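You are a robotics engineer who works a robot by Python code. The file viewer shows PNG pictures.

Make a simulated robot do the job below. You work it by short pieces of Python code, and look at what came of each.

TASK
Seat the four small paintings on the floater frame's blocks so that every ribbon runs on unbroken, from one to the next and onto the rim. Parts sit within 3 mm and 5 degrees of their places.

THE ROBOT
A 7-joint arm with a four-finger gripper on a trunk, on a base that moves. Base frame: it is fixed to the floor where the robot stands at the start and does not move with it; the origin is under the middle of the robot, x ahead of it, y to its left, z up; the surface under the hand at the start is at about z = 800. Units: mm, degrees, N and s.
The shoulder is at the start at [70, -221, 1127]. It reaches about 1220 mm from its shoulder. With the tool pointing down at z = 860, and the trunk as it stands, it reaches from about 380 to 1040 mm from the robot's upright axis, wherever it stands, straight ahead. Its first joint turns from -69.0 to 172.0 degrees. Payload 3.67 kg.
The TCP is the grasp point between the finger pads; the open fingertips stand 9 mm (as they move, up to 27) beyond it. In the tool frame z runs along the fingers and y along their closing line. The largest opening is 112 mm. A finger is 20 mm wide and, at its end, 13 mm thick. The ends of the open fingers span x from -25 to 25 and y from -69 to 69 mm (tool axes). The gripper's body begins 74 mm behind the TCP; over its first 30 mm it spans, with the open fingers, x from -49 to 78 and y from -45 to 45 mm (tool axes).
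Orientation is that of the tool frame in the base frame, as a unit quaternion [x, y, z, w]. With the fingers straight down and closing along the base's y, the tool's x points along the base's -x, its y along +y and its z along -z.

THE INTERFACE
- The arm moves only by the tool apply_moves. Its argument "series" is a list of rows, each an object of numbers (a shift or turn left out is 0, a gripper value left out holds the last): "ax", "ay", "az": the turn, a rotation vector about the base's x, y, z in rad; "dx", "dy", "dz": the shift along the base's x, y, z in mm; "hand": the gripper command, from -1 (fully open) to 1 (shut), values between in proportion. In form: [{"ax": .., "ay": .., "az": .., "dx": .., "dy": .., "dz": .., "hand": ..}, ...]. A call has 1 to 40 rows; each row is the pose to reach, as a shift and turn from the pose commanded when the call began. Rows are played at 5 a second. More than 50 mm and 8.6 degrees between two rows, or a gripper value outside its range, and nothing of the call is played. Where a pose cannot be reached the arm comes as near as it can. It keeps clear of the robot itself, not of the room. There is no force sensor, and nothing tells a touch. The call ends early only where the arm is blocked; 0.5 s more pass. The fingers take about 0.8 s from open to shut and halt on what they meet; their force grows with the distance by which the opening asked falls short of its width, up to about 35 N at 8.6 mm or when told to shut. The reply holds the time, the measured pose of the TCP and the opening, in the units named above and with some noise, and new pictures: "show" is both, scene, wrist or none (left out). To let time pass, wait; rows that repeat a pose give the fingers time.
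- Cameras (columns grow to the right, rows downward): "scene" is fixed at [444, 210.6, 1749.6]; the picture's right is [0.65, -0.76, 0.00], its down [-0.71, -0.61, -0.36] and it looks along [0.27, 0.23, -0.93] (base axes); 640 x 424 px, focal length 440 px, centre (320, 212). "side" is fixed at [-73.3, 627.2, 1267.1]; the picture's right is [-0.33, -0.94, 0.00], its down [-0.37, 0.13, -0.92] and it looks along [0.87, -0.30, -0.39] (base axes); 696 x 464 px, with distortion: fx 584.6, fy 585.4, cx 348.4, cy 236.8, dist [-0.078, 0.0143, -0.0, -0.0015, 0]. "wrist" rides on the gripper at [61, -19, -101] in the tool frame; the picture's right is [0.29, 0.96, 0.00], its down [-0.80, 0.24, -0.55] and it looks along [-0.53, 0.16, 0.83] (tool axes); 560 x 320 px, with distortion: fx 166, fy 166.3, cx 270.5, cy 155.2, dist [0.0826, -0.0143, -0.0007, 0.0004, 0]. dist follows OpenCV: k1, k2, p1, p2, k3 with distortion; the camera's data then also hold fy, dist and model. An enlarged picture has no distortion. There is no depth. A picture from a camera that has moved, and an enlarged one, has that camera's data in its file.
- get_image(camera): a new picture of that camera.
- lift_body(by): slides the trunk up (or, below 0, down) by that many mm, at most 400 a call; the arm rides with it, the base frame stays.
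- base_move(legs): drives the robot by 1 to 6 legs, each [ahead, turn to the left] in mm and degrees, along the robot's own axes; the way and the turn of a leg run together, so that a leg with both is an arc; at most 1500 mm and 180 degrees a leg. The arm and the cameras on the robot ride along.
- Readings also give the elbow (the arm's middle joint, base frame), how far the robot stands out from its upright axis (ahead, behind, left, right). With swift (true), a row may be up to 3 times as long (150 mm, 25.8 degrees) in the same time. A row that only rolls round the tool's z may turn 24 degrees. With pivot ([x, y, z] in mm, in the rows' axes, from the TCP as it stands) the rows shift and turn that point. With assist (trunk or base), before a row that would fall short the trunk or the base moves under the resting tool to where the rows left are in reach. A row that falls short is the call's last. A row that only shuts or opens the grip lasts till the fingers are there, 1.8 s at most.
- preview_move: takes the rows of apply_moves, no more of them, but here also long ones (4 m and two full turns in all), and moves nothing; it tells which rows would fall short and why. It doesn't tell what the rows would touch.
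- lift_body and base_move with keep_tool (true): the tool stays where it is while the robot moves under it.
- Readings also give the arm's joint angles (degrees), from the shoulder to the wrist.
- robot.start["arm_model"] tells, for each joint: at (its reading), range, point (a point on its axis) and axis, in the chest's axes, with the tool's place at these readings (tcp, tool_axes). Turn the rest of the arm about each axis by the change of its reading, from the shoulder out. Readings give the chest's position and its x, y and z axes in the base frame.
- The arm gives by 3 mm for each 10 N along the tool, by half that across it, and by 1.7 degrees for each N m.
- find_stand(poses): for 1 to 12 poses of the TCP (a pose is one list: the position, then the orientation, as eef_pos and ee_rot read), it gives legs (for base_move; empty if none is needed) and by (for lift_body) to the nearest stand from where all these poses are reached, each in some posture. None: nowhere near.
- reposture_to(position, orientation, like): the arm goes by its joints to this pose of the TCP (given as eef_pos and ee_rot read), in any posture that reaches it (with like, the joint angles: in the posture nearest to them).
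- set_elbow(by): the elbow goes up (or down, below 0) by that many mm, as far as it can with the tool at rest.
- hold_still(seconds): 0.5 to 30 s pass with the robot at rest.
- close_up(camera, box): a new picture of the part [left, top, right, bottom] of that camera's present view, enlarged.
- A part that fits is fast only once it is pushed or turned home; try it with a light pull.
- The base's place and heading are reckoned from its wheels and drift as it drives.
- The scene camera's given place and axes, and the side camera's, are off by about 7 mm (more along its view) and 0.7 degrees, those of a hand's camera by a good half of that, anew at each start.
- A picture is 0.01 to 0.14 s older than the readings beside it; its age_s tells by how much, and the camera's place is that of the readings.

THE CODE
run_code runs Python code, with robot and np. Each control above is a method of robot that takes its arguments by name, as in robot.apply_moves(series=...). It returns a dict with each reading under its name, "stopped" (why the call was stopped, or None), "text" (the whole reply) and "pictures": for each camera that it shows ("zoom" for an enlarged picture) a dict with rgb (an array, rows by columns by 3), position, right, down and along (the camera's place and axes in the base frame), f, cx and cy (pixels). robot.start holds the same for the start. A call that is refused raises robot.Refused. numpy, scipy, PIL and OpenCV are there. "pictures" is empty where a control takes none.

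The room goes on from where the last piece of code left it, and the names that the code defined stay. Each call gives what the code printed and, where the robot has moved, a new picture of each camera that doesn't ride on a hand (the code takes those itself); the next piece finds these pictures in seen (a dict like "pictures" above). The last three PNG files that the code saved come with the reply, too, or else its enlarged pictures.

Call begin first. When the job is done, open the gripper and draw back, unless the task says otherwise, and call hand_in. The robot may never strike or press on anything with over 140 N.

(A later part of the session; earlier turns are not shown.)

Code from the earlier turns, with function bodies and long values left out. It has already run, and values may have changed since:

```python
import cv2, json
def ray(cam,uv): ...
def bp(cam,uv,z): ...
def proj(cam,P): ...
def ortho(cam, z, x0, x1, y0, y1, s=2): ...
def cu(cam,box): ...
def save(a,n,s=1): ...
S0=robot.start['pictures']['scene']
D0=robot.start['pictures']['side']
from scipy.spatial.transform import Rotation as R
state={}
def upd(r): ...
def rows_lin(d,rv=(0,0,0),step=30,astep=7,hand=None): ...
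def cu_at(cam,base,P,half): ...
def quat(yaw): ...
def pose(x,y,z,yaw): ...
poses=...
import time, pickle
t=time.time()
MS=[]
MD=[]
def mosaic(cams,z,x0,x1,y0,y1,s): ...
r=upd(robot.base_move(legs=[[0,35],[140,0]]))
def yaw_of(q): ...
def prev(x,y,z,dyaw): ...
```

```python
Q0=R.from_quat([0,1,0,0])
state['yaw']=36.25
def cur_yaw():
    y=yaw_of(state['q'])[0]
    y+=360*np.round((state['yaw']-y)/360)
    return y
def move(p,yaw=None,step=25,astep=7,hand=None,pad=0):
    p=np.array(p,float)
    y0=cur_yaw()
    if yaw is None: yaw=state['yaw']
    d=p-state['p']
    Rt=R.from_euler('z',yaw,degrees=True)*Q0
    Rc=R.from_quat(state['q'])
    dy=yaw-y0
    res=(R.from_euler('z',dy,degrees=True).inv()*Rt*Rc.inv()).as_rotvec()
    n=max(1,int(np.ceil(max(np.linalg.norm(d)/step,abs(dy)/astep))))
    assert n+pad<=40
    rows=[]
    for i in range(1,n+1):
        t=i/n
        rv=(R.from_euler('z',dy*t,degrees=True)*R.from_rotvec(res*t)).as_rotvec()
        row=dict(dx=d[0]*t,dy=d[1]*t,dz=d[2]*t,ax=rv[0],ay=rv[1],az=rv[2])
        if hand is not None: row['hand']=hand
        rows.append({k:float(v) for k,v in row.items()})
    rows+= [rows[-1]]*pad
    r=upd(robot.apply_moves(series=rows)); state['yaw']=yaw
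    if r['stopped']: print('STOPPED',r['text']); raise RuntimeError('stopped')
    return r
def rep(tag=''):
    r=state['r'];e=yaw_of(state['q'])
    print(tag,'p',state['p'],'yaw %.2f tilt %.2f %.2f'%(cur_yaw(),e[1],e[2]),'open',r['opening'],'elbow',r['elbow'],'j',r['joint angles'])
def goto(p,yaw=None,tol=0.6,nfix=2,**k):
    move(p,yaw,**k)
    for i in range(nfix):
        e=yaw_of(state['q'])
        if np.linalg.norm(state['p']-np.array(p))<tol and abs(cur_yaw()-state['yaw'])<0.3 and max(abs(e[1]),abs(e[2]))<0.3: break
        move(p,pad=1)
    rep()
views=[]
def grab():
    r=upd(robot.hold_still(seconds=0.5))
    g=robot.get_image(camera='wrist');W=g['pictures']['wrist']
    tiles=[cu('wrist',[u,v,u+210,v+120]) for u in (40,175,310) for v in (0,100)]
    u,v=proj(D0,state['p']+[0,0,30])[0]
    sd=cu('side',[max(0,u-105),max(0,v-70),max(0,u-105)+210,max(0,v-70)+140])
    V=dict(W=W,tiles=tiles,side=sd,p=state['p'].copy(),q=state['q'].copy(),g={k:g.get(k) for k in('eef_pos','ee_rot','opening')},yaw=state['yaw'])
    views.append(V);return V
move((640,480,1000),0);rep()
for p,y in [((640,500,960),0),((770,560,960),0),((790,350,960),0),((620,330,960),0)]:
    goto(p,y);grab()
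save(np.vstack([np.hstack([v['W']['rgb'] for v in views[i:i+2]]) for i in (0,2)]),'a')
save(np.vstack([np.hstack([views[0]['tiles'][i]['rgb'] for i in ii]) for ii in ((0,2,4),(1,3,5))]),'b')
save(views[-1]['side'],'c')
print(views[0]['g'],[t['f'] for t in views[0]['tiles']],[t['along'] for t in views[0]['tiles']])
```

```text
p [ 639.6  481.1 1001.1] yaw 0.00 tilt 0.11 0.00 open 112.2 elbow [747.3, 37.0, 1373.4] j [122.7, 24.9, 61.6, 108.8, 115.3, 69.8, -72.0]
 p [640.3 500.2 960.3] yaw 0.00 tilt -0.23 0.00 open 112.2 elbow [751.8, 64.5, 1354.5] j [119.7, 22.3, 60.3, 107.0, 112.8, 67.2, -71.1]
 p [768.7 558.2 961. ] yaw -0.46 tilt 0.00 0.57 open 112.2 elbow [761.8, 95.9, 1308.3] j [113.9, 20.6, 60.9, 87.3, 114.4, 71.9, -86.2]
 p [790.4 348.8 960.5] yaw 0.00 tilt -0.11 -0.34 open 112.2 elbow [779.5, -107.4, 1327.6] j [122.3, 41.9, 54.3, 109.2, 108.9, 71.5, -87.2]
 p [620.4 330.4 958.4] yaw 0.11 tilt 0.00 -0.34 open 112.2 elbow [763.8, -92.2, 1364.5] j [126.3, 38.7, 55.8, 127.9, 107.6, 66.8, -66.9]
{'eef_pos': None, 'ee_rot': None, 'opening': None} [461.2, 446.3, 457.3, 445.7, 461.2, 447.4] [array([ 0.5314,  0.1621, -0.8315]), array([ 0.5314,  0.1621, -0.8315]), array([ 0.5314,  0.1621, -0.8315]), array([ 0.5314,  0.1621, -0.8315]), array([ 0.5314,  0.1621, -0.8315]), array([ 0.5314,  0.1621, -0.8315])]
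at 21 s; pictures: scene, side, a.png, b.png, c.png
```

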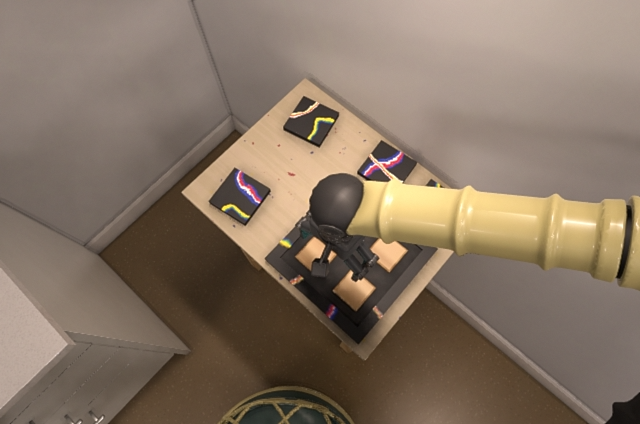

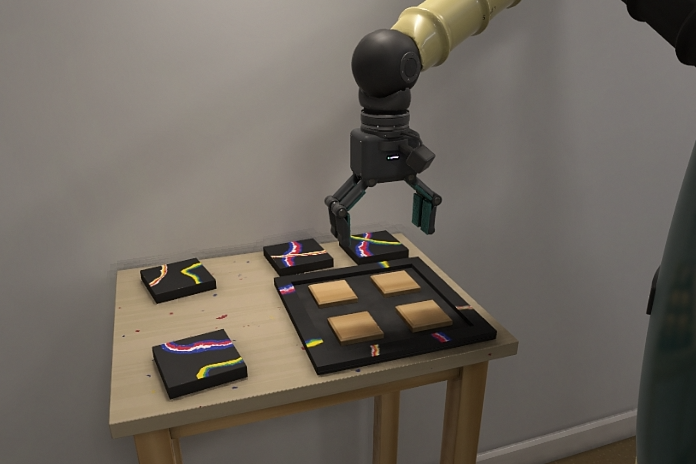

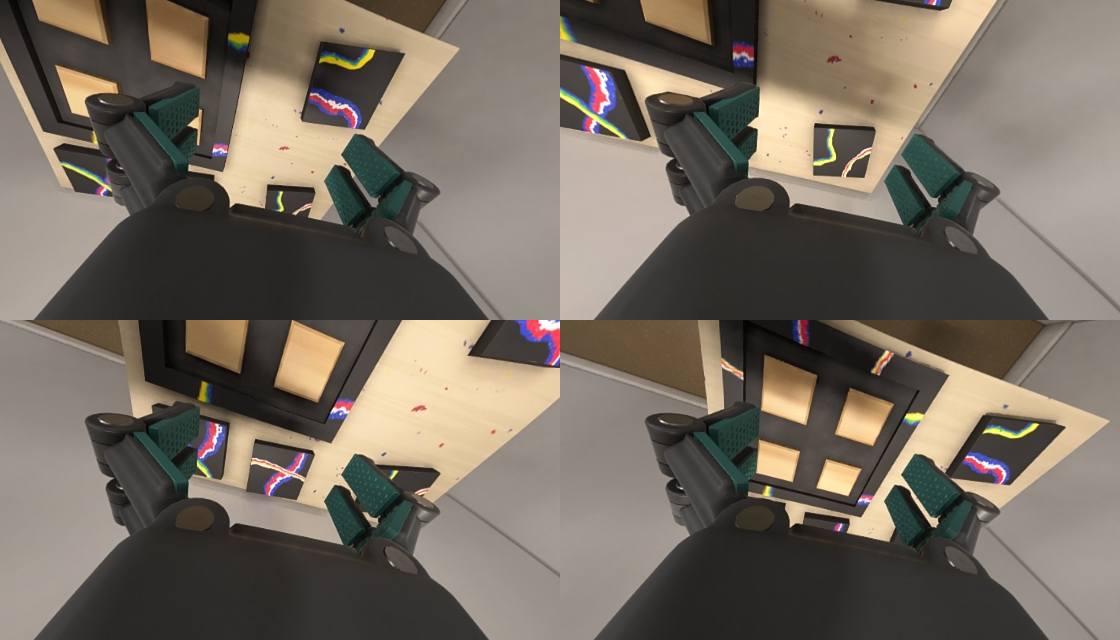

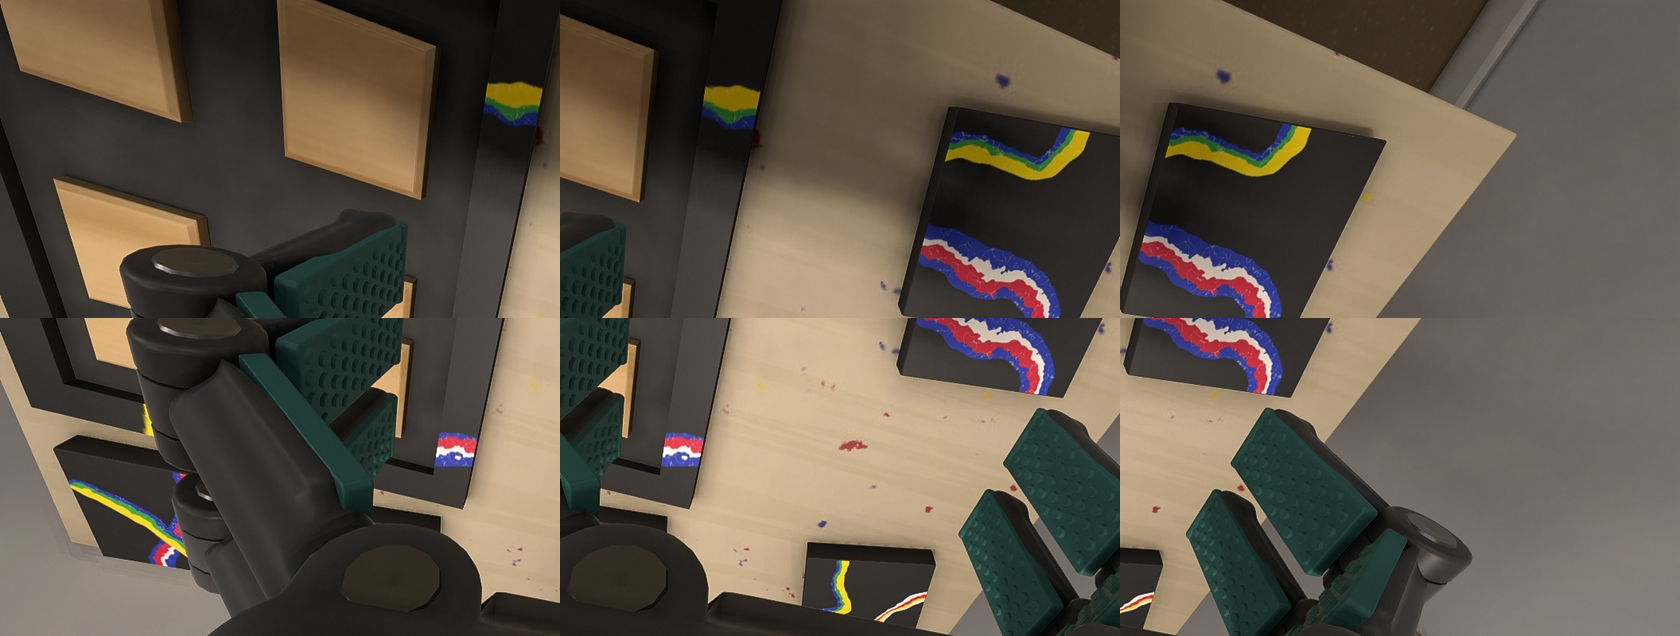

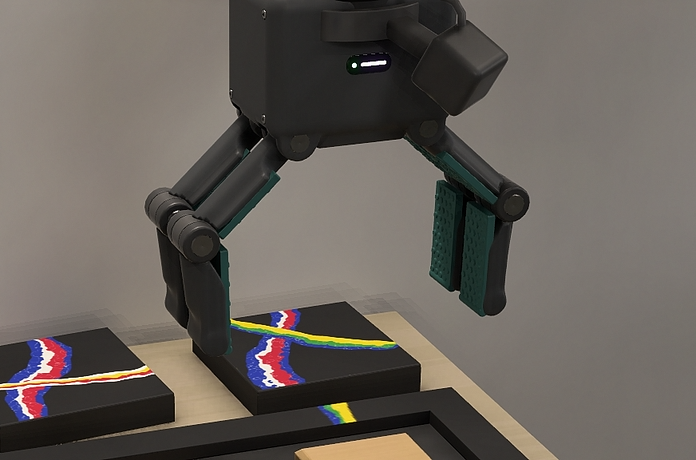

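```python
for p,y in [((690,400,960),-90),((700,600,960),-90),((740,520,940),-180),((760,330,940),-180),((700,260,940),-135),((640,560,920),-45)]:
    move(p,y);rep('first');
    upd(robot.hold_still(seconds=1));rep('held')
    grab();rep('grab')
save(np.vstack([np.hstack([v['W']['rgb'] for v in views[i:i+2]]) for i in (4,6,8)]),'a')
```

```text
first p [691.4 401.6 960.2] yaw -90.00 tilt 0.00 0.16 open 112.2 elbow [736.1, -24.4, 1409.6] j [130.0, 29.1, 46.7, 114.2, 116.9, 59.9, 10.5]
held p [691.2 401.4 960.1] yaw -89.76 tilt 0.00 0.00 open 112.2 elbow [736.1, -24.4, 1409.6] j [130.1, 29.1, 46.7, 114.3, 116.8, 59.9, 10.4]
grab p [691.2 401.4 960.1] yaw -89.76 tilt 0.00 0.00 open 112.2 elbow [736.1, -24.4, 1409.6] j [130.1, 29.1, 46.7, 114.3, 116.8, 59.9, 10.4]
first p [698.4 598.1 962.1] yaw -90.16 tilt -0.41 0.08 open 112.2 elbow [712.5, 156.5, 1365.4] j [119.7, 11.4, 53.9, 88.2, 123.1, 65.8, 6.3]
held p [698.5 597.9 962.2] yaw -90.16 tilt -0.16 0.32 open 112.2 elbow [714.6, 155.6, 1365.0] j [119.8, 11.5, 53.9, 88.3, 123.0, 65.6, 6.4]
grab p [698.6 597.9 962.1] yaw -90.16 tilt -0.16 0.32 open 112.2 elbow [714.6, 155.6, 1365.0] j [119.8, 11.5, 53.9, 88.3, 123.0, 65.6, 6.4]
first p [741.9 522.3 938.3] yaw -180.46 tilt 0.11 -0.00 open 112.2 elbow [675.9, 133.1, 1436.5] j [130.0, 9.8, 35.0, 95.3, 137.4, 51.6, 84.4]
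held p [741.8 522.3 938.2] yaw -180.23 tilt 0.00 0.00 open 112.2 elbow [673.9, 132.1, 1433.7] j [130.0, 9.8, 35.0, 95.3, 137.3, 51.6, 84.3]
grab p [741.8 522.3 938.2] yaw -180.23 tilt 0.00 0.00 open 112.2 elbow [673.9, 132.1, 1433.7] j [130.0, 9.8, 35.0, 95.3, 137.3, 51.6, 84.3]
first p [760.5 331.9 940.6] yaw -179.77 tilt 0.12 -0.23 open 112.2 elbow [686.3, -24.6, 1479.0] j [140.9, 24.4, 24.7, 114.7, 129.4, 45.8, 82.2]
held p [760.4 331.9 940.4] yaw -179.77 tilt 0.12 -0.23 open 112.2 elbow [686.3, -24.6, 1479.0] j [140.8, 24.3, 24.7, 114.6, 129.4, 45.8, 82.2]
grab p [760.4 332.  940.4] yaw -179.77 tilt 0.12 -0.23 open 112.2 elbow [686.3, -24.6, 1479.0] j [140.8, 24.4, 24.7, 114.6, 129.4, 45.8, 82.2]
first p [700.8 258.5 940.3] yaw -135.08 tilt -0.04 0.11 open 112.2 elbow [693.9, -116.4, 1464.3] j [144.4, 34.4, 26.7, 127.3, 117.0, 49.1, 49.1]
held p [700.5 258.3 940.3] yaw -135.33 tilt -0.15 0.06 open 112.2 elbow [693.9, -116.4, 1464.3] j [144.4, 34.4, 26.6, 127.3, 117.1, 49.1, 49.1]
grab p [700.5 258.4 940.3] yaw -135.33 tilt -0.15 0.06 open 112.2 elbow [693.9, -116.4, 1464.3] j [144.4, 34.4, 26.6, 127.3, 117.1, 49.1, 49.1]
first p [639.1 560.5 922. ] yaw -44.67 tilt 0.00 0.00 open 112.2 elbow [728.9, 139.5, 1350.1] j [118.5, 14.1, 55.8, 99.1, 116.5, 62.2, -29.2]
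held p [639.1 560.5 921.9] yaw -44.82 tilt 0.00 0.00 open 112.2 elbow [728.9, 139.5, 1350.1] j [118.5, 14.1, 55.7, 99.2, 116.5, 62.2, -29.1]
grab p [639.1 560.5 921.9] yaw -44.82 tilt 0.00 0.00 open 112.2 elbow [728.9, 139.5, 1350.1] j [118.5, 14.1, 55.7, 99.2, 116.5, 62.2, -29.1]
at 45 s; pictures: scene, side, a.png
```

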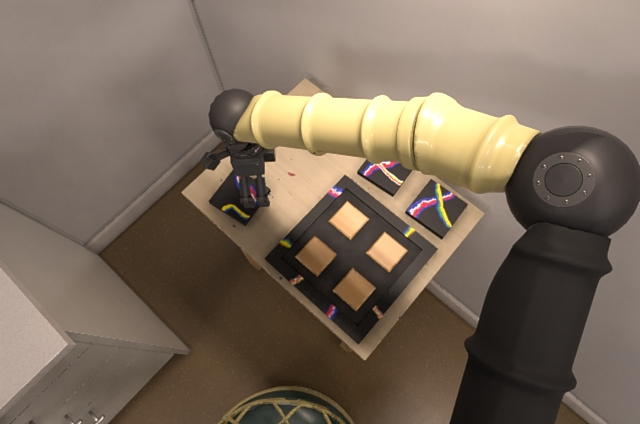

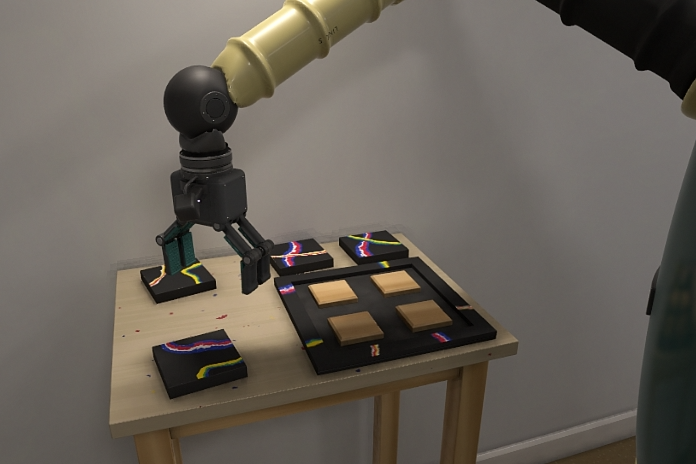

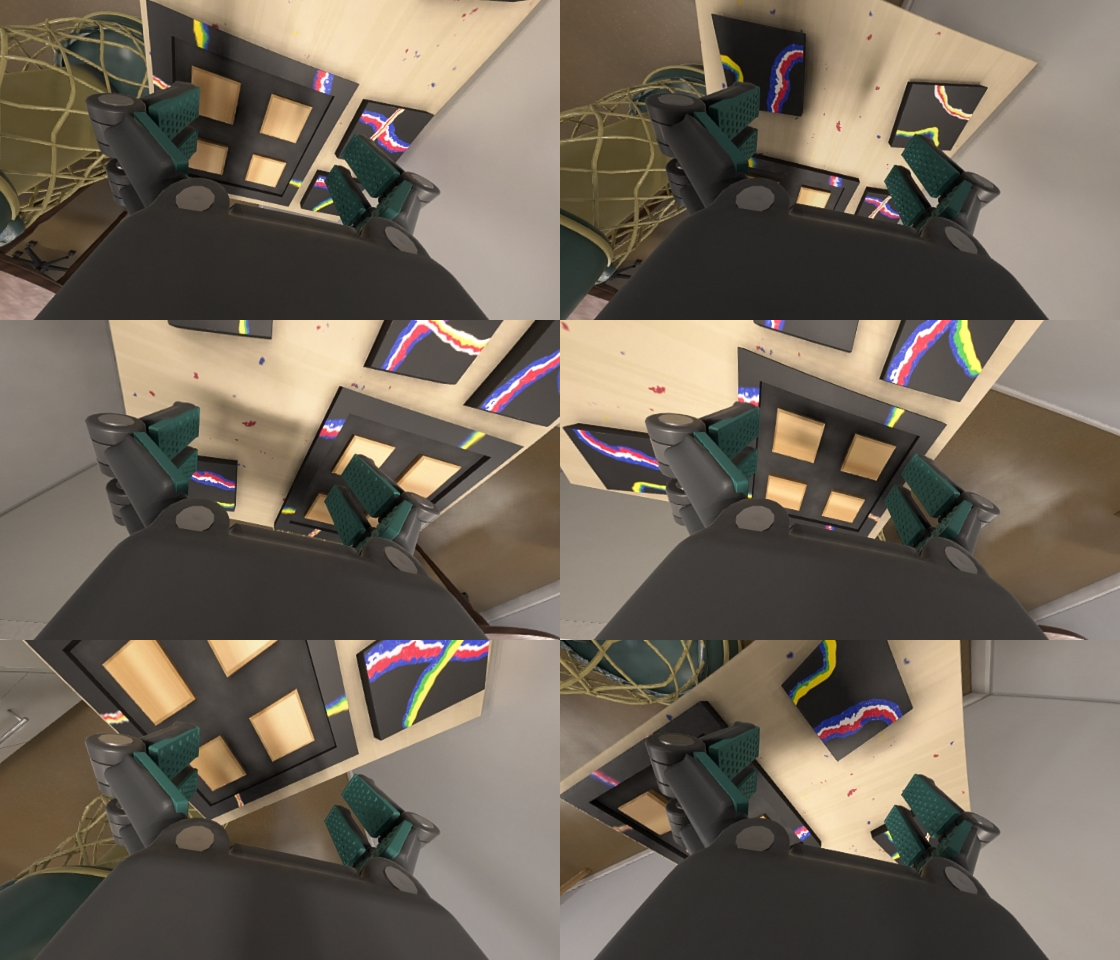

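```python
from scipy.optimize import least_squares
def m2p(c,r,z):
    P=np.array([1000-(r+.5)/2,750-(c+.5)/2,800.]);C=S0['position']
    return C+(P-C)*(z-C[2])/(800-C[2])
F=[]
for c,r in [(376,509),(226,433),(122,508),(375,357),(527,138),(479,269),(81,523),(146,750),(355,874),(679,911),(349,568),(390,655),(69,343),(323,450),(479,118),(702,325)]: F.append(('t',m2p(c,r,800)))
for c,r in [(594,443),(973,374),(589,779),(737,873),(940,877),(1090,750)]: F.append(('r',m2p(c,r,814)))
for c,r in [(280,195),(200,200),(322,162),(660,195),(706,100),(644,255),(740,207),(980,160),(935,275),(1060,215),(945,200),(195,685),(270,708),(335,715),(275,815)]: F.append(('p',m2p(c,r,820)))
def patch(c,P,h,s=4):
    return ortho(c,P[2],P[0]-h,P[0]+h,P[1]-h,P[1]+h,s)
def chroma(im):
    im=cv2.GaussianBlur(im.astype(np.float32),(0,0),1.5)
    return np.dstack([im[...,0]-im[...,2],im[...,1]-(im[...,0]+im[...,2])/2,0.3*im.mean(2)]).astype(np.float32)
def best_cam(cams,P):
    b=None
    for c in cams:
        if (P-c['position'])@c['along']<=0: continue
        u,v=proj(c,P)[0];h,w=c['rgb'].shape[:2];m=min(u,v,w-u,h-v)
        if b is None or m>b[0]: b=(m,c)
    return b if b else (-1,None)
def match(T,c,P,hs,ht,s=4):
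    I=chroma(patch(c,P,hs,s))
    res=cv2.matchTemplate(I,T,cv2.TM_CCOEFF_NORMED)
    _,mx,_,(j,i)=cv2.minMaxLoc(res)
    if not(0<i<res.shape[0]-1 and 0<j<res.shape[1]-1): return None,0
    di=.5*(res[i-1,j]-res[i+1,j])/(res[i-1,j]-2*res[i,j]+res[i+1,j]);dj=.5*(res[i,j-1]-res[i,j+1])/(res[i,j-1]-2*res[i,j]+res[i,j+1])
    o=(hs-ht)*s
    return P+np.array([-(i+di-o)/s,-(j+dj-o)/s,0]),mx
HT={'t':7,'r':15,'p':12}
TT=[chroma(patch(best_cam(MS,P)[1],P,HT[k])) for k,P in F]
def axes(c): return np.c_[c['right'],c['down'],c['along']]
def camray(c,P):
    v=axes(c).T@(P-c['position']);return v/np.linalg.norm(v)
obs=[]
for i,(k,P) in enumerate(F):
    obs.append(('S',i,camray(S0,P),1.))
    for name,cams in [('D',MD)]+[(n,v['tiles']) for n,v in enumerate(views)]:
        m,c=best_cam(cams,P)
        if m<15: continue
        Q,sc=match(TT[i],c,P,HT[k]+(28 if name=='D' else 20),HT[k])
        if Q is not None and sc>0.8: obs.append((name,i,camray(c,Q),sc))
print(len(obs))
for n in ['D']+list(range(len(views))):
    c=D0 if n=='D' else views[n]['tiles'][0]
    L=[]
    for o in obs:
        if o[0]==n:
            d=axes(c)@o[2];P=F[o[1]][1];Q=c['position']+d*(P[2]-c['position'][2])/d[2]
            L.append((o[1],*(Q-P)[:2].round(0).astype(int).tolist()))
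    print(n,L)
```

```text
129
D [(0, -18, -7), (1, -19, -8), (2, -18, -8), (3, -19, -7), (4, -20, -6), (5, -19, -6), (6, -19, -9), (7, -17, -8), (8, -16, -8), (9, -15, -7), (10, -17, -7), (12, -20, -9), (13, -18, -7), (14, -20, -6), (16, -17, -6), (17, -16, -4), (18, -15, -7), (19, -14, -7), (20, -14, -7), (21, -13, -6), (22, -23, -6), (23, -23, -7), (24, -23, -6), (25, -21, -4), (26, -22, -3), (27, -21, -4), (28, -21, -3), (29, -21, -2), (30, -20, -2), (31, -20, -1), (32, -20, -2), (33, -19, -7), (34, -19, -7), (35, -19, -7), (36, -18, -7)]
0 [(8, -18, -10), (18, -19, -6), (36, -19, -11)]
1 [(0, -20, -9), (4, -15, 16), (10, -19, -9), (16, -19, -6)]
2 [(0, -19, -13), (10, -19, -13), (11, -18, -13), (16, -19, -10), (17, -19, -6)]
3 [(8, -18, -14), (9, -17, -10), (19, -17, -9), (20, -16, -7), (21, -18, -5), (36, -19, -16)]
4 [(4, -15, 13), (16, -19, -9), (17, -19, -6), (18, -16, -9)]
5 [(0, -20, -8), (7, -16, -11), (10, -19, -8), (16, -20, -5), (33, -16, -9), (34, -16, -8), (35, -16, -6), (36, -14, -7)]
6 [(0, -20, -12), (11, -18, -12), (16, -20, -9), (18, -16, -9), (19, -15, -9), (34, -15, -12), (35, -15, -11)]
7 [(0, -19, -17), (17, -19, -9), (21, -14, -8), (30, -20, -8), (34, -14, -19), (35, -13, -15), (36, -12, -19)]
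8 [(17, -19, -10), (19, -14, -13), (21, -15, -9)]
9 [(7, -18, -11), (8, -16, -8), (9, -16, -4), (11, -19, -8), (20, -16, -1), (21, -17, 0), (33, -19, -10), (34, -19, -9), (35, -18, -7), (36, -17, -8)]
at 45 s; pictures: none, as the robot has not moved
```

```python
def collect(pred):
    obs=[]
    for i,(k,P) in enumerate(F):
        obs.append(('S',i,camray(S0,P),1.))
        for name,cams in [('D',MD)]+[(n,v['tiles']) for n,v in enumerate(views)]:
            P2=pred(name,i)
            m,c=best_cam(cams,P2)
            if m<15: continue
            Q,sc=match(TT[i],c,P2,HT[k]+14,HT[k])
            if Q is not None and sc>0.8: obs.append((name,i,camray(c,Q),sc))
    return obs
obs=collect(lambda n,i:F[i][1]+[-18,-9,0]);print(len(obs))
NV=len(views)
def unpack(x):
    return x[:6],x[6:12],x[12:18],x[18:21],x[21:21+2*len(F)].reshape(-1,2),x[21+2*len(F):].reshape(NV,6)
def corr(c,d,local=True):
    A=axes(c);A2=A@R.from_rotvec(d[3:]*1e-3).as_matrix()
    return c['position']+A@d[:3],A2
def resid(x,obs,full=False):
    ds,dd,dw,zs,xy,dv=unpack(x)
    cams={'S':corr(S0,ds),'D':corr(D0,dd)}
    for n,v in enumerate(views):
        p,A=corr(v['tiles'][0],dw)
        cams[n]=(p+dv[n,:3],R.from_rotvec(dv[n,3:]*1e-3).as_matrix()@A)
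    out=[]
    for n,i,rr,sc in obs:
        P=np.r_[xy[i],zs['trp'.index(F[i][0])]]
        p,A=cams[n];v=A.T@(P-p);dist=np.linalg.norm(v)
        out.append((v/dist-rr)*dist/0.3)
    out=np.array(out)
    if full: return out*0.3
    return np.r_[out.ravel(),ds[:3]/8,ds[3:]/12,dd[:3]/8,dd[3:]/12,dw[:3]/4,dw[3:]/7,(dv[:,:3]/0.5).ravel(),(dv[:,3:]/1.5).ravel()]
x0=np.r_[np.zeros(18),800,814,820,np.array([P[:2]+[-18,-9] for k,P in F]).ravel(),np.zeros(NV*6)]
sol=least_squares(resid,x0,args=(obs,),loss='soft_l1',max_nfev=40)
e=np.linalg.norm(resid(sol.x,obs,True),axis=1)
obs2=[o for o,ee in zip(obs,e) if ee<1.2]
sol=least_squares(resid,sol.x,args=(obs2,),loss='soft_l1',max_nfev=40)
e=np.linalg.norm(resid(sol.x,obs2,True),axis=1)
print(len(obs2),np.sqrt((e**2).mean()))
ds,dd,dw,zs,xy,dv=unpack(sol.x)
np.set_printoptions(suppress=True,linewidth=160)
print(ds.round(1),dd.round(1),dw.round(1),zs.round(1));print(dv.round(1))
cov=np.linalg.inv(sol.jac.T@sol.jac);print(np.sqrt(np.diag(cov))[:25].round(2))
```

```text
223
222 0.08879223486807203
[ -0.7   5.5  -1.9 -15.7  -4.7  -1.1] [-1.6  6.8 -4.   2.   6.5  0.7] [-1.4  0.1 -0.8  3.7 -0.7  0.3] [794.9 809.1 813.2]
[[ 0.1 -0.1  1.7 -0.8 -1.6 -1.3]
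 [-0.   0.1 -0.1  0.5  0.  -0.4]
 [-0.1  0.3 -0.6  0.3  0.5 -0.8]
 [-0.2  0.   0.4  0.1  0.5 -0.1]
 [ 0.2 -1.1 -0.8 -0.4 -0.1  0.2]
 [ 0.1 -0.   1.1 -0.4 -0.2 -0. ]
 [ 0.2 -0.  -0.5  0.2 -0.4  0.7]
 [-0.   0.3  0.6 -0.6 -0.3 -0. ]
 [-0.1  0.1 -0.2  0.3  0.2  0.1]
 [-0.2 -0.  -0.2 -0.2  0.6  1.8]]
[1.7  2.09 3.42 1.64 1.64 1.51 1.43 3.31 1.85 0.56 1.57 0.78 0.28 1.98 2.93 0.82 1.12 1.41 3.58 3.58 3.58 0.31 0.3  0.41 0.4 ]
at 45 s; pictures: none, as the robot has not moved
```

```python
CAL={'scene':ds.copy(),'side':dd.copy(),'wrist':dw.copy()}
def cal(c,kind,dvn=None):
    p,A=corr(c,CAL[kind])
    if dvn is not None: p=p+dvn[:3];A=R.from_rotvec(dvn[3:]*1e-3).as_matrix()@A
    c2=dict(c);c2.update(position=p,right=A[:,0],down=A[:,1],along=A[:,2]);return c2
def toolT(v,dvn=None):
    Rm=R.from_quat(v['q']).as_matrix();p=v['p']
    if dvn is not None:
        c=cal(v['tiles'][0],'wrist')['position'];dR=R.from_rotvec(dvn[3:]*1e-3).as_matrix()
        p=c+dvn[:3]+dR@(p-c);Rm=dR@Rm
    return p,Rm
def draw(c,lines,s=2,col=(255,0,255)):
    im=cv2.resize(c['rgb'],None,fx=s,fy=s,interpolation=cv2.INTER_CUBIC)
    for L in lines:
        uv=(proj(c,np.array(L))+.5)*s-.5
        cv2.polylines(im,[np.round(uv*16).astype(np.int32)],False,col,1,cv2.LINE_AA,4)
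    return im
def pads(p,Rm,op=112.2,tip=9):
    out=[]
    for sy in(-1,1):
        L=np.array([[-25,sy*op/2,tip-30],[-25,sy*op/2,tip],[25,sy*op/2,tip],[25,sy*op/2,tip-30]])
        out.append(p+L@Rm.T)
    return out
def bright(im,g=0.6): return (255*(im/255.)**g).astype(np.uint8)
ims=[]
for n in (0,4,6,9):
    v=views[n];c=cal(v['side'],'side');c['rgb']=bright(c['rgb'])
    ims.append(draw(c,pads(*toolT(v,dv[n])),2)[300:800,200:1200])
save(np.vstack([np.hstack(ims[:2]),np.hstack(ims[2:])]),'a')
v=views[1]
ims=[]
for t in (0,1,3,5):
    c=cal(v['tiles'][t],'wrist',dv[1]);c['rgb']=bright(c['rgb']);ims.append(draw(c,pads(*toolT(v,dv[1])),1.5)[:470])
save(np.vstack([np.hstack(ims[:2]),np.hstack(ims[2:])]),'b')
```

```text
at 45 s; pictures: a.png, b.png
```

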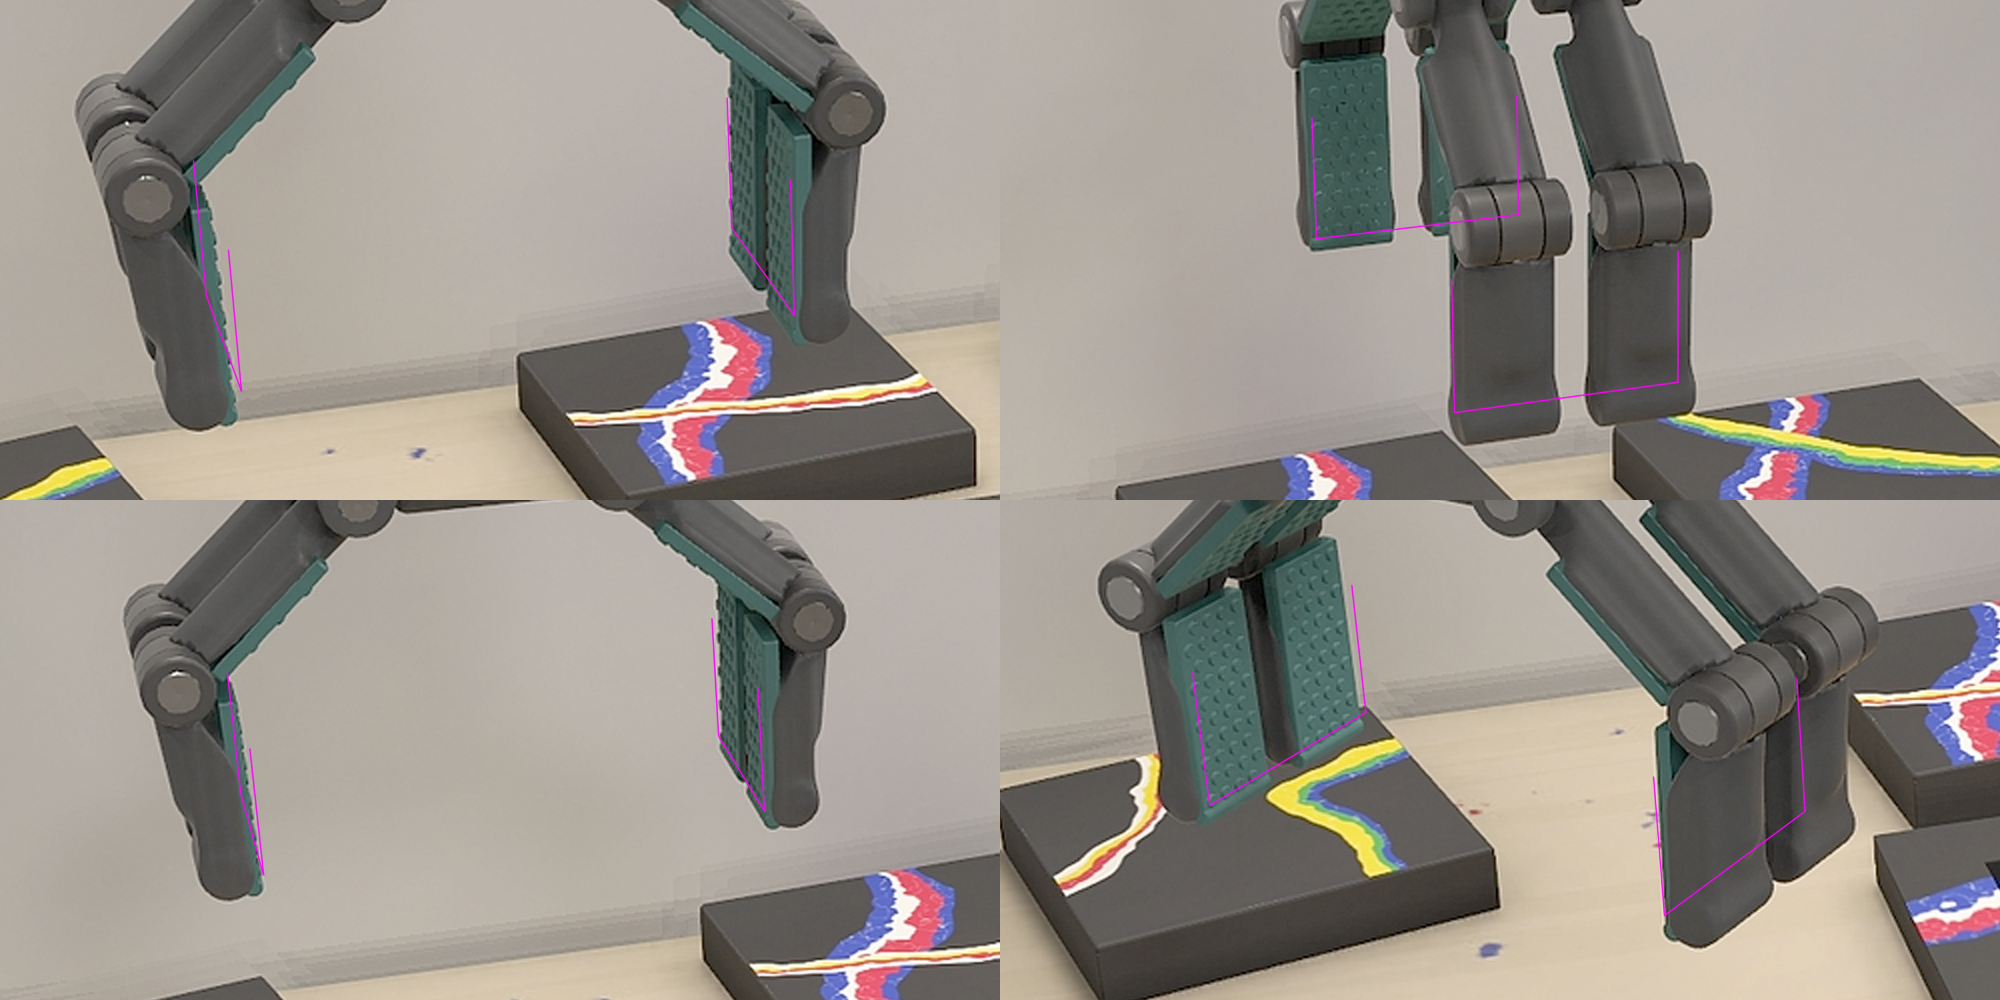

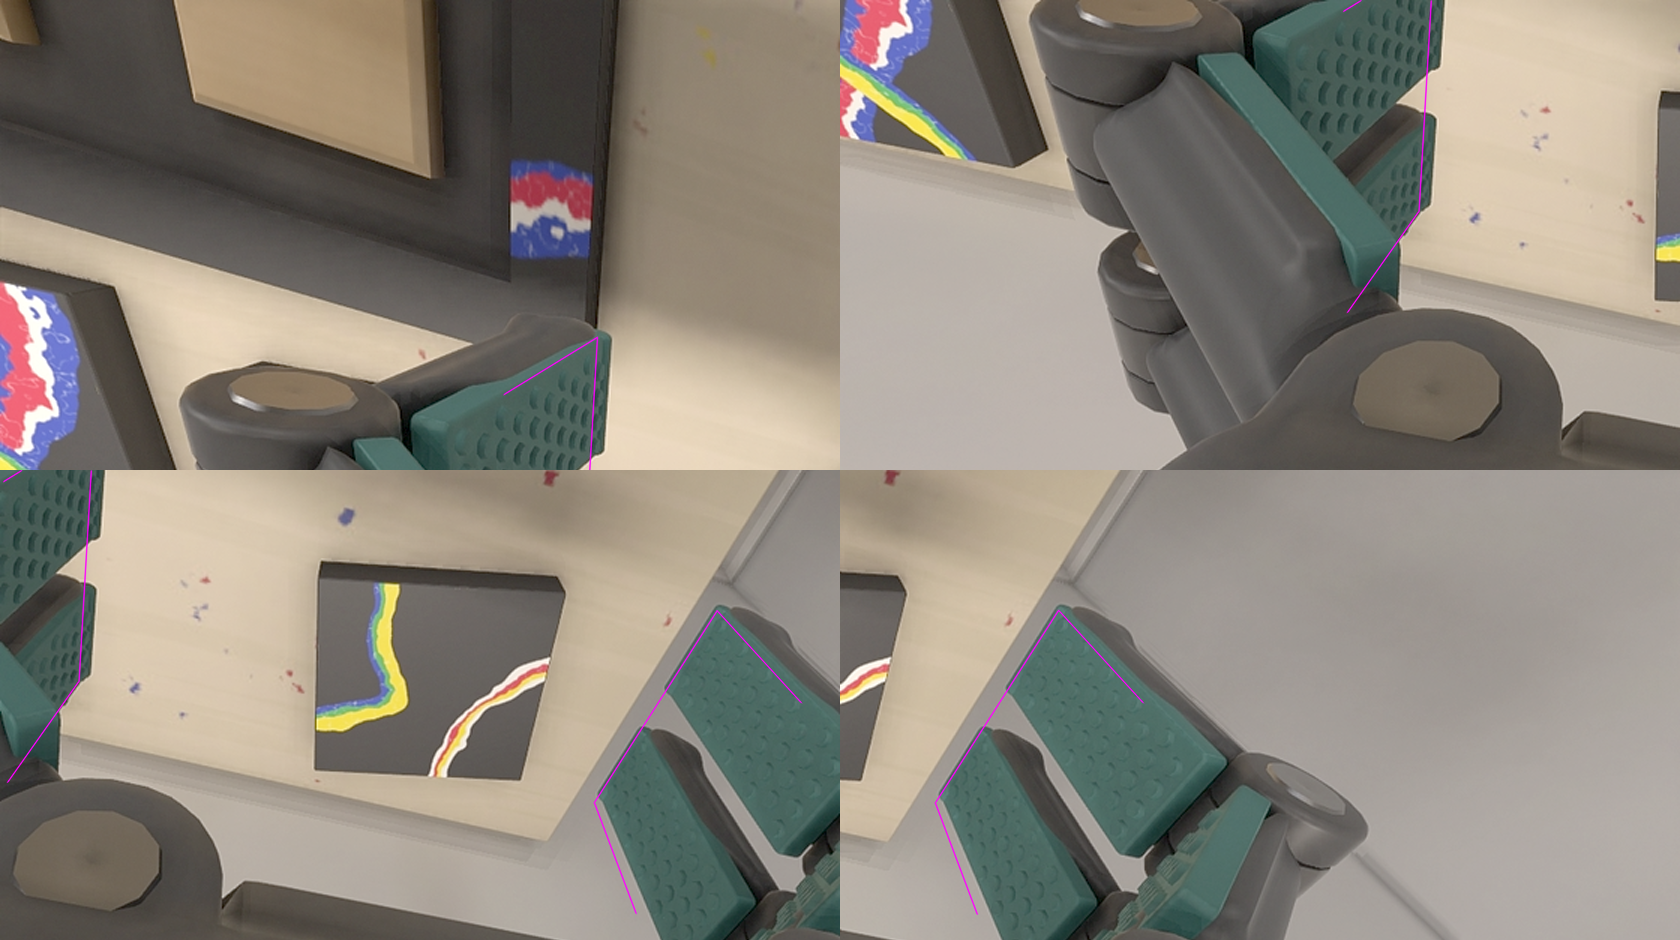

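```python
def resid2(x,obs): return np.r_[resid(x,obs),(x[18]-799.0)/0.05]
sol=least_squares(resid2,sol.x,args=(obs2,),loss='linear',max_nfev=40)
ds,dd,dw,zs,xy,dv=unpack(sol.x);CAL={'scene':ds.copy(),'side':dd.copy(),'wrist':dw.copy()}
print(ds.round(1),dd.round(1),dw.round(1),zs.round(1));print(dv.round(1))
ims=[]
for n in (0,4,6,9):
    v=views[n];c=cal(v['side'],'side');c['rgb']=bright(c['rgb'])
    ims.append(draw(c,pads(*toolT(v)),2)[300:800,200:1200])
save(np.vstack([np.hstack(ims[:2]),np.hstack(ims[2:])]),'a')
v=views[1]
ims=[]
for t in (0,1,3,5):
    c=cal(v['tiles'][t],'wrist');c['rgb']=bright(c['rgb']);ims.append(draw(c,pads(*toolT(v)),1.5)[:470])
save(np.vstack([np.hstack(ims[:2]),np.hstack(ims[2:])]),'b')
MSc=[cal(c,'scene') for c in MS];MDc=[cal(c,'side') for c in MD]
save(bright(mosaic(MSc,zs[2],500,980,140,700,2.5),0.7),'c')
```

```text
[ -0.9   4.   -4.9 -15.7  -4.5  -0.9] [-2.   3.2 -4.9  2.   6.8  0.8] [-1.3  2.4 -4.1  3.5 -1.   0.4] [799.  813.2 817.2]
[[ 0.  -0.1  1.3 -0.7 -2.1 -1.4]
 [-0.1  0.  -0.2  0.5  0.2 -0.4]
 [-0.1  0.3 -0.6  0.3  0.8 -0.8]
 [-0.2  0.1  0.3  0.1  0.6 -0.1]
 [ 0.2 -0.8 -0.8 -0.7  0.2 -0. ]
 [ 0.1 -0.   0.9 -0.6 -0.5  0. ]
 [ 0.3  0.  -0.6  0.1 -0.7  0.7]
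 [ 0.   0.4  0.5 -0.6 -0.4 -0.1]
 [-0.   0.2 -0.3  0.6  0.1  0.1]
 [-0.2 -0.1 -0.3 -0.1  0.6  1.8]]
at 45 s; pictures: a.png, b.png, c.png
```

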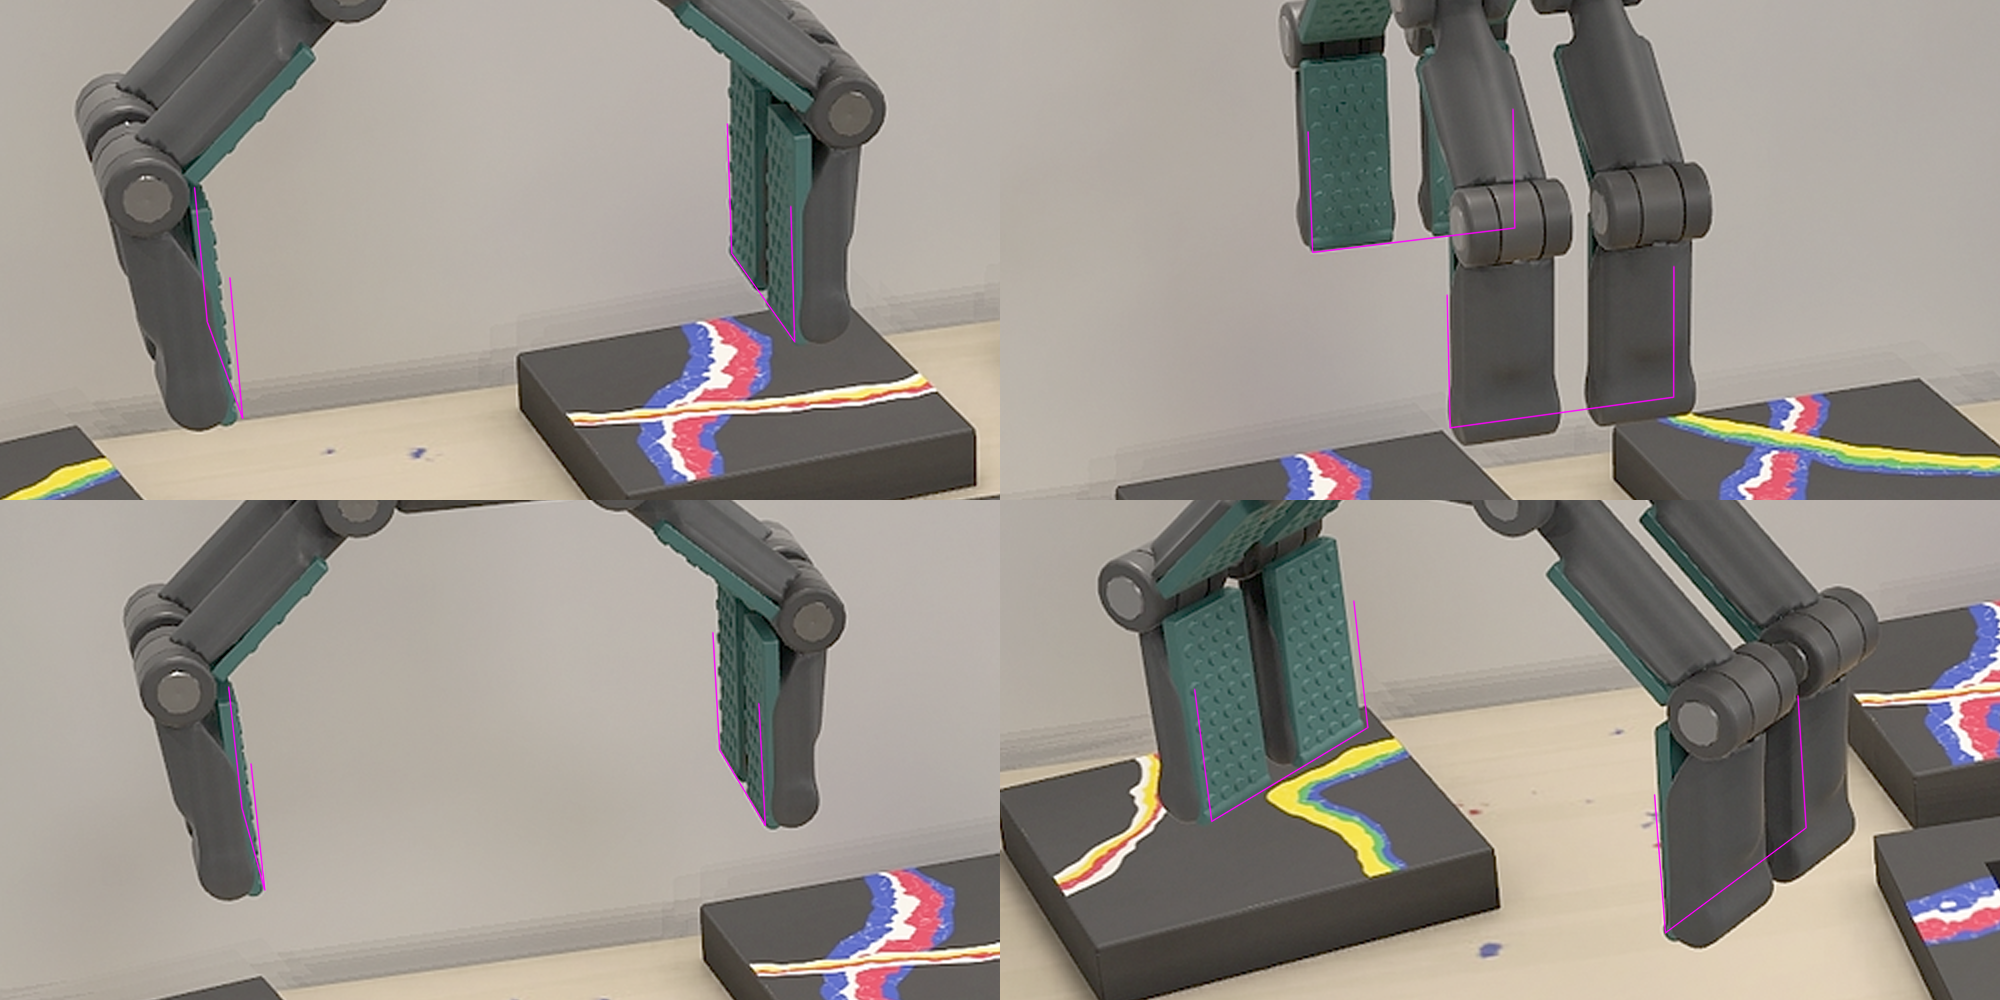

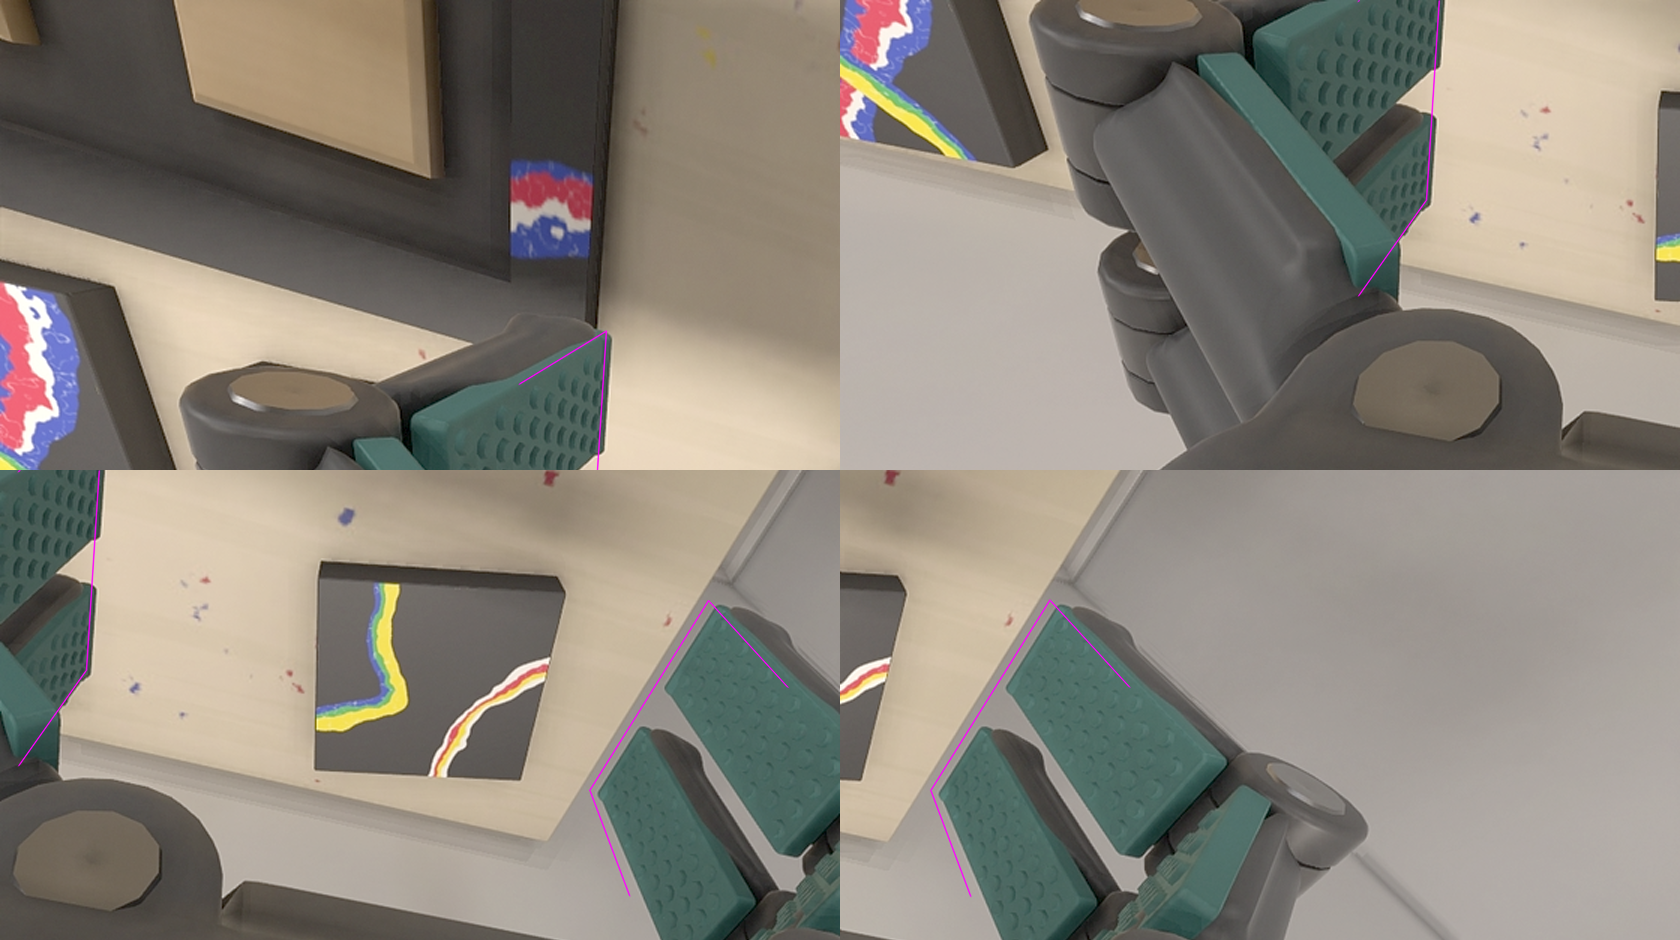

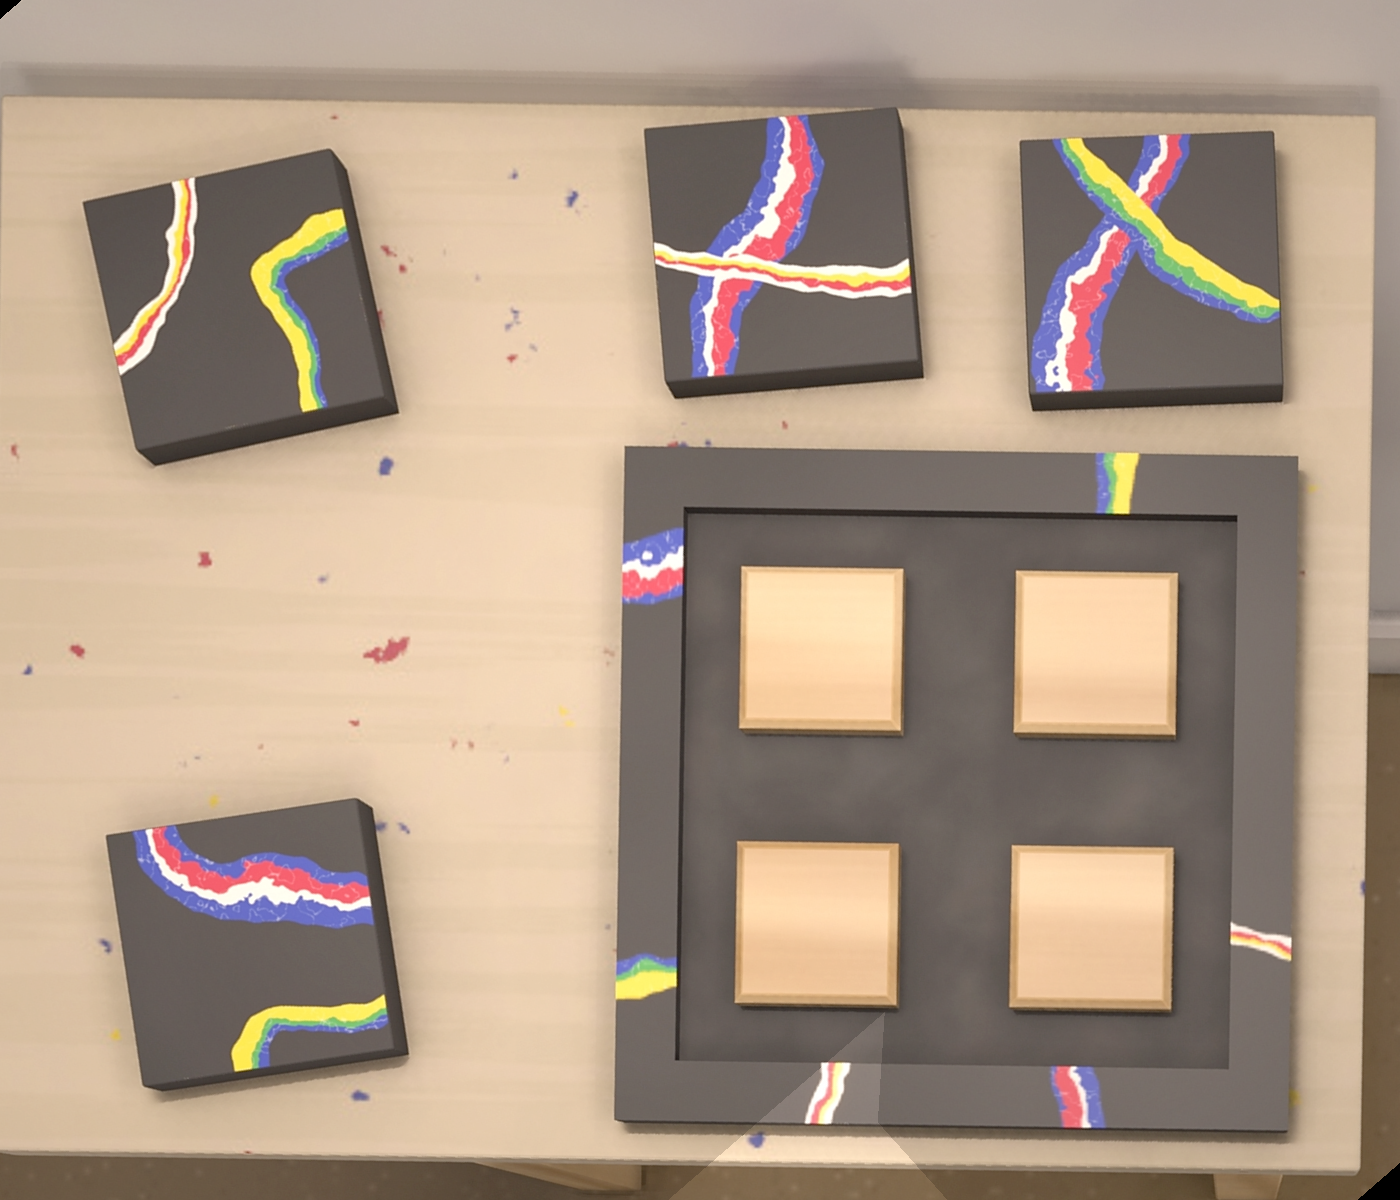

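```python
def Rz(a): return R.from_euler('z',a,degrees=True).as_matrix()
def sq(cx,cy,z,w,yaw):
    L=np.array([[1,1,0],[1,-1,0],[-1,-1,0],[-1,1,0],[1,1,0]])*w/2
    return L@Rz(yaw).T+[cx,cy,z]
PT={'A':(860.0,606.4,11.9),'B':(881.9,387.3,4.85),'C':(874.8,239.3,2.2),'D':(603.0,599.8,8.4)}
FC=np.array([665.5,317.8,0]);FY=-0.94;PITCH=110.2
CELL={k:(FC+Rz(FY)@np.array([sx,sy,0])*PITCH/2)[:2] for k,(sx,sy) in dict(TL=(1,1),TR=(1,-1),BL=(-1,1),BR=(-1,-1)).items()}
print(CELL)
def model():
    L=[sq(*FC[:2],813.2,270.4,FY),sq(*FC[:2],813.2,222,FY),sq(*FC[:2],805,222,FY)]
    for c in CELL.values(): L+=[sq(*c,805,65.3,FY),sq(*c,813.5,65.3,FY),sq(*c,817,58.5,FY)]
    return L
cz=cal(cu('side',[310,290,460,370]),'side');cz['rgb']=bright(cz['rgb'],0.7)
save(draw(cz,model(),2.2),'a');save(cz,'b',2.2)
c=cal(views[8]['tiles'][2],'wrist',dv[8]);c['rgb']=bright(c['rgb'],0.7)
c2=cal(views[3]['tiles'][2],'wrist',dv[3]);c2['rgb']=bright(c2['rgb'],0.7)
save(np.vstack([draw(c,model(),2.2),draw(c2,model(),2.2)]),'c')
```

```text
{'TL': array([721.49652009, 371.98864953]), 'TR': array([719.68864953, 261.80347991]), 'BL': array([611.31135047, 373.79652009]), 'BR': array([609.50347991, 263.61135047])}
at 45 s; pictures: a.png, b.png, c.png
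```

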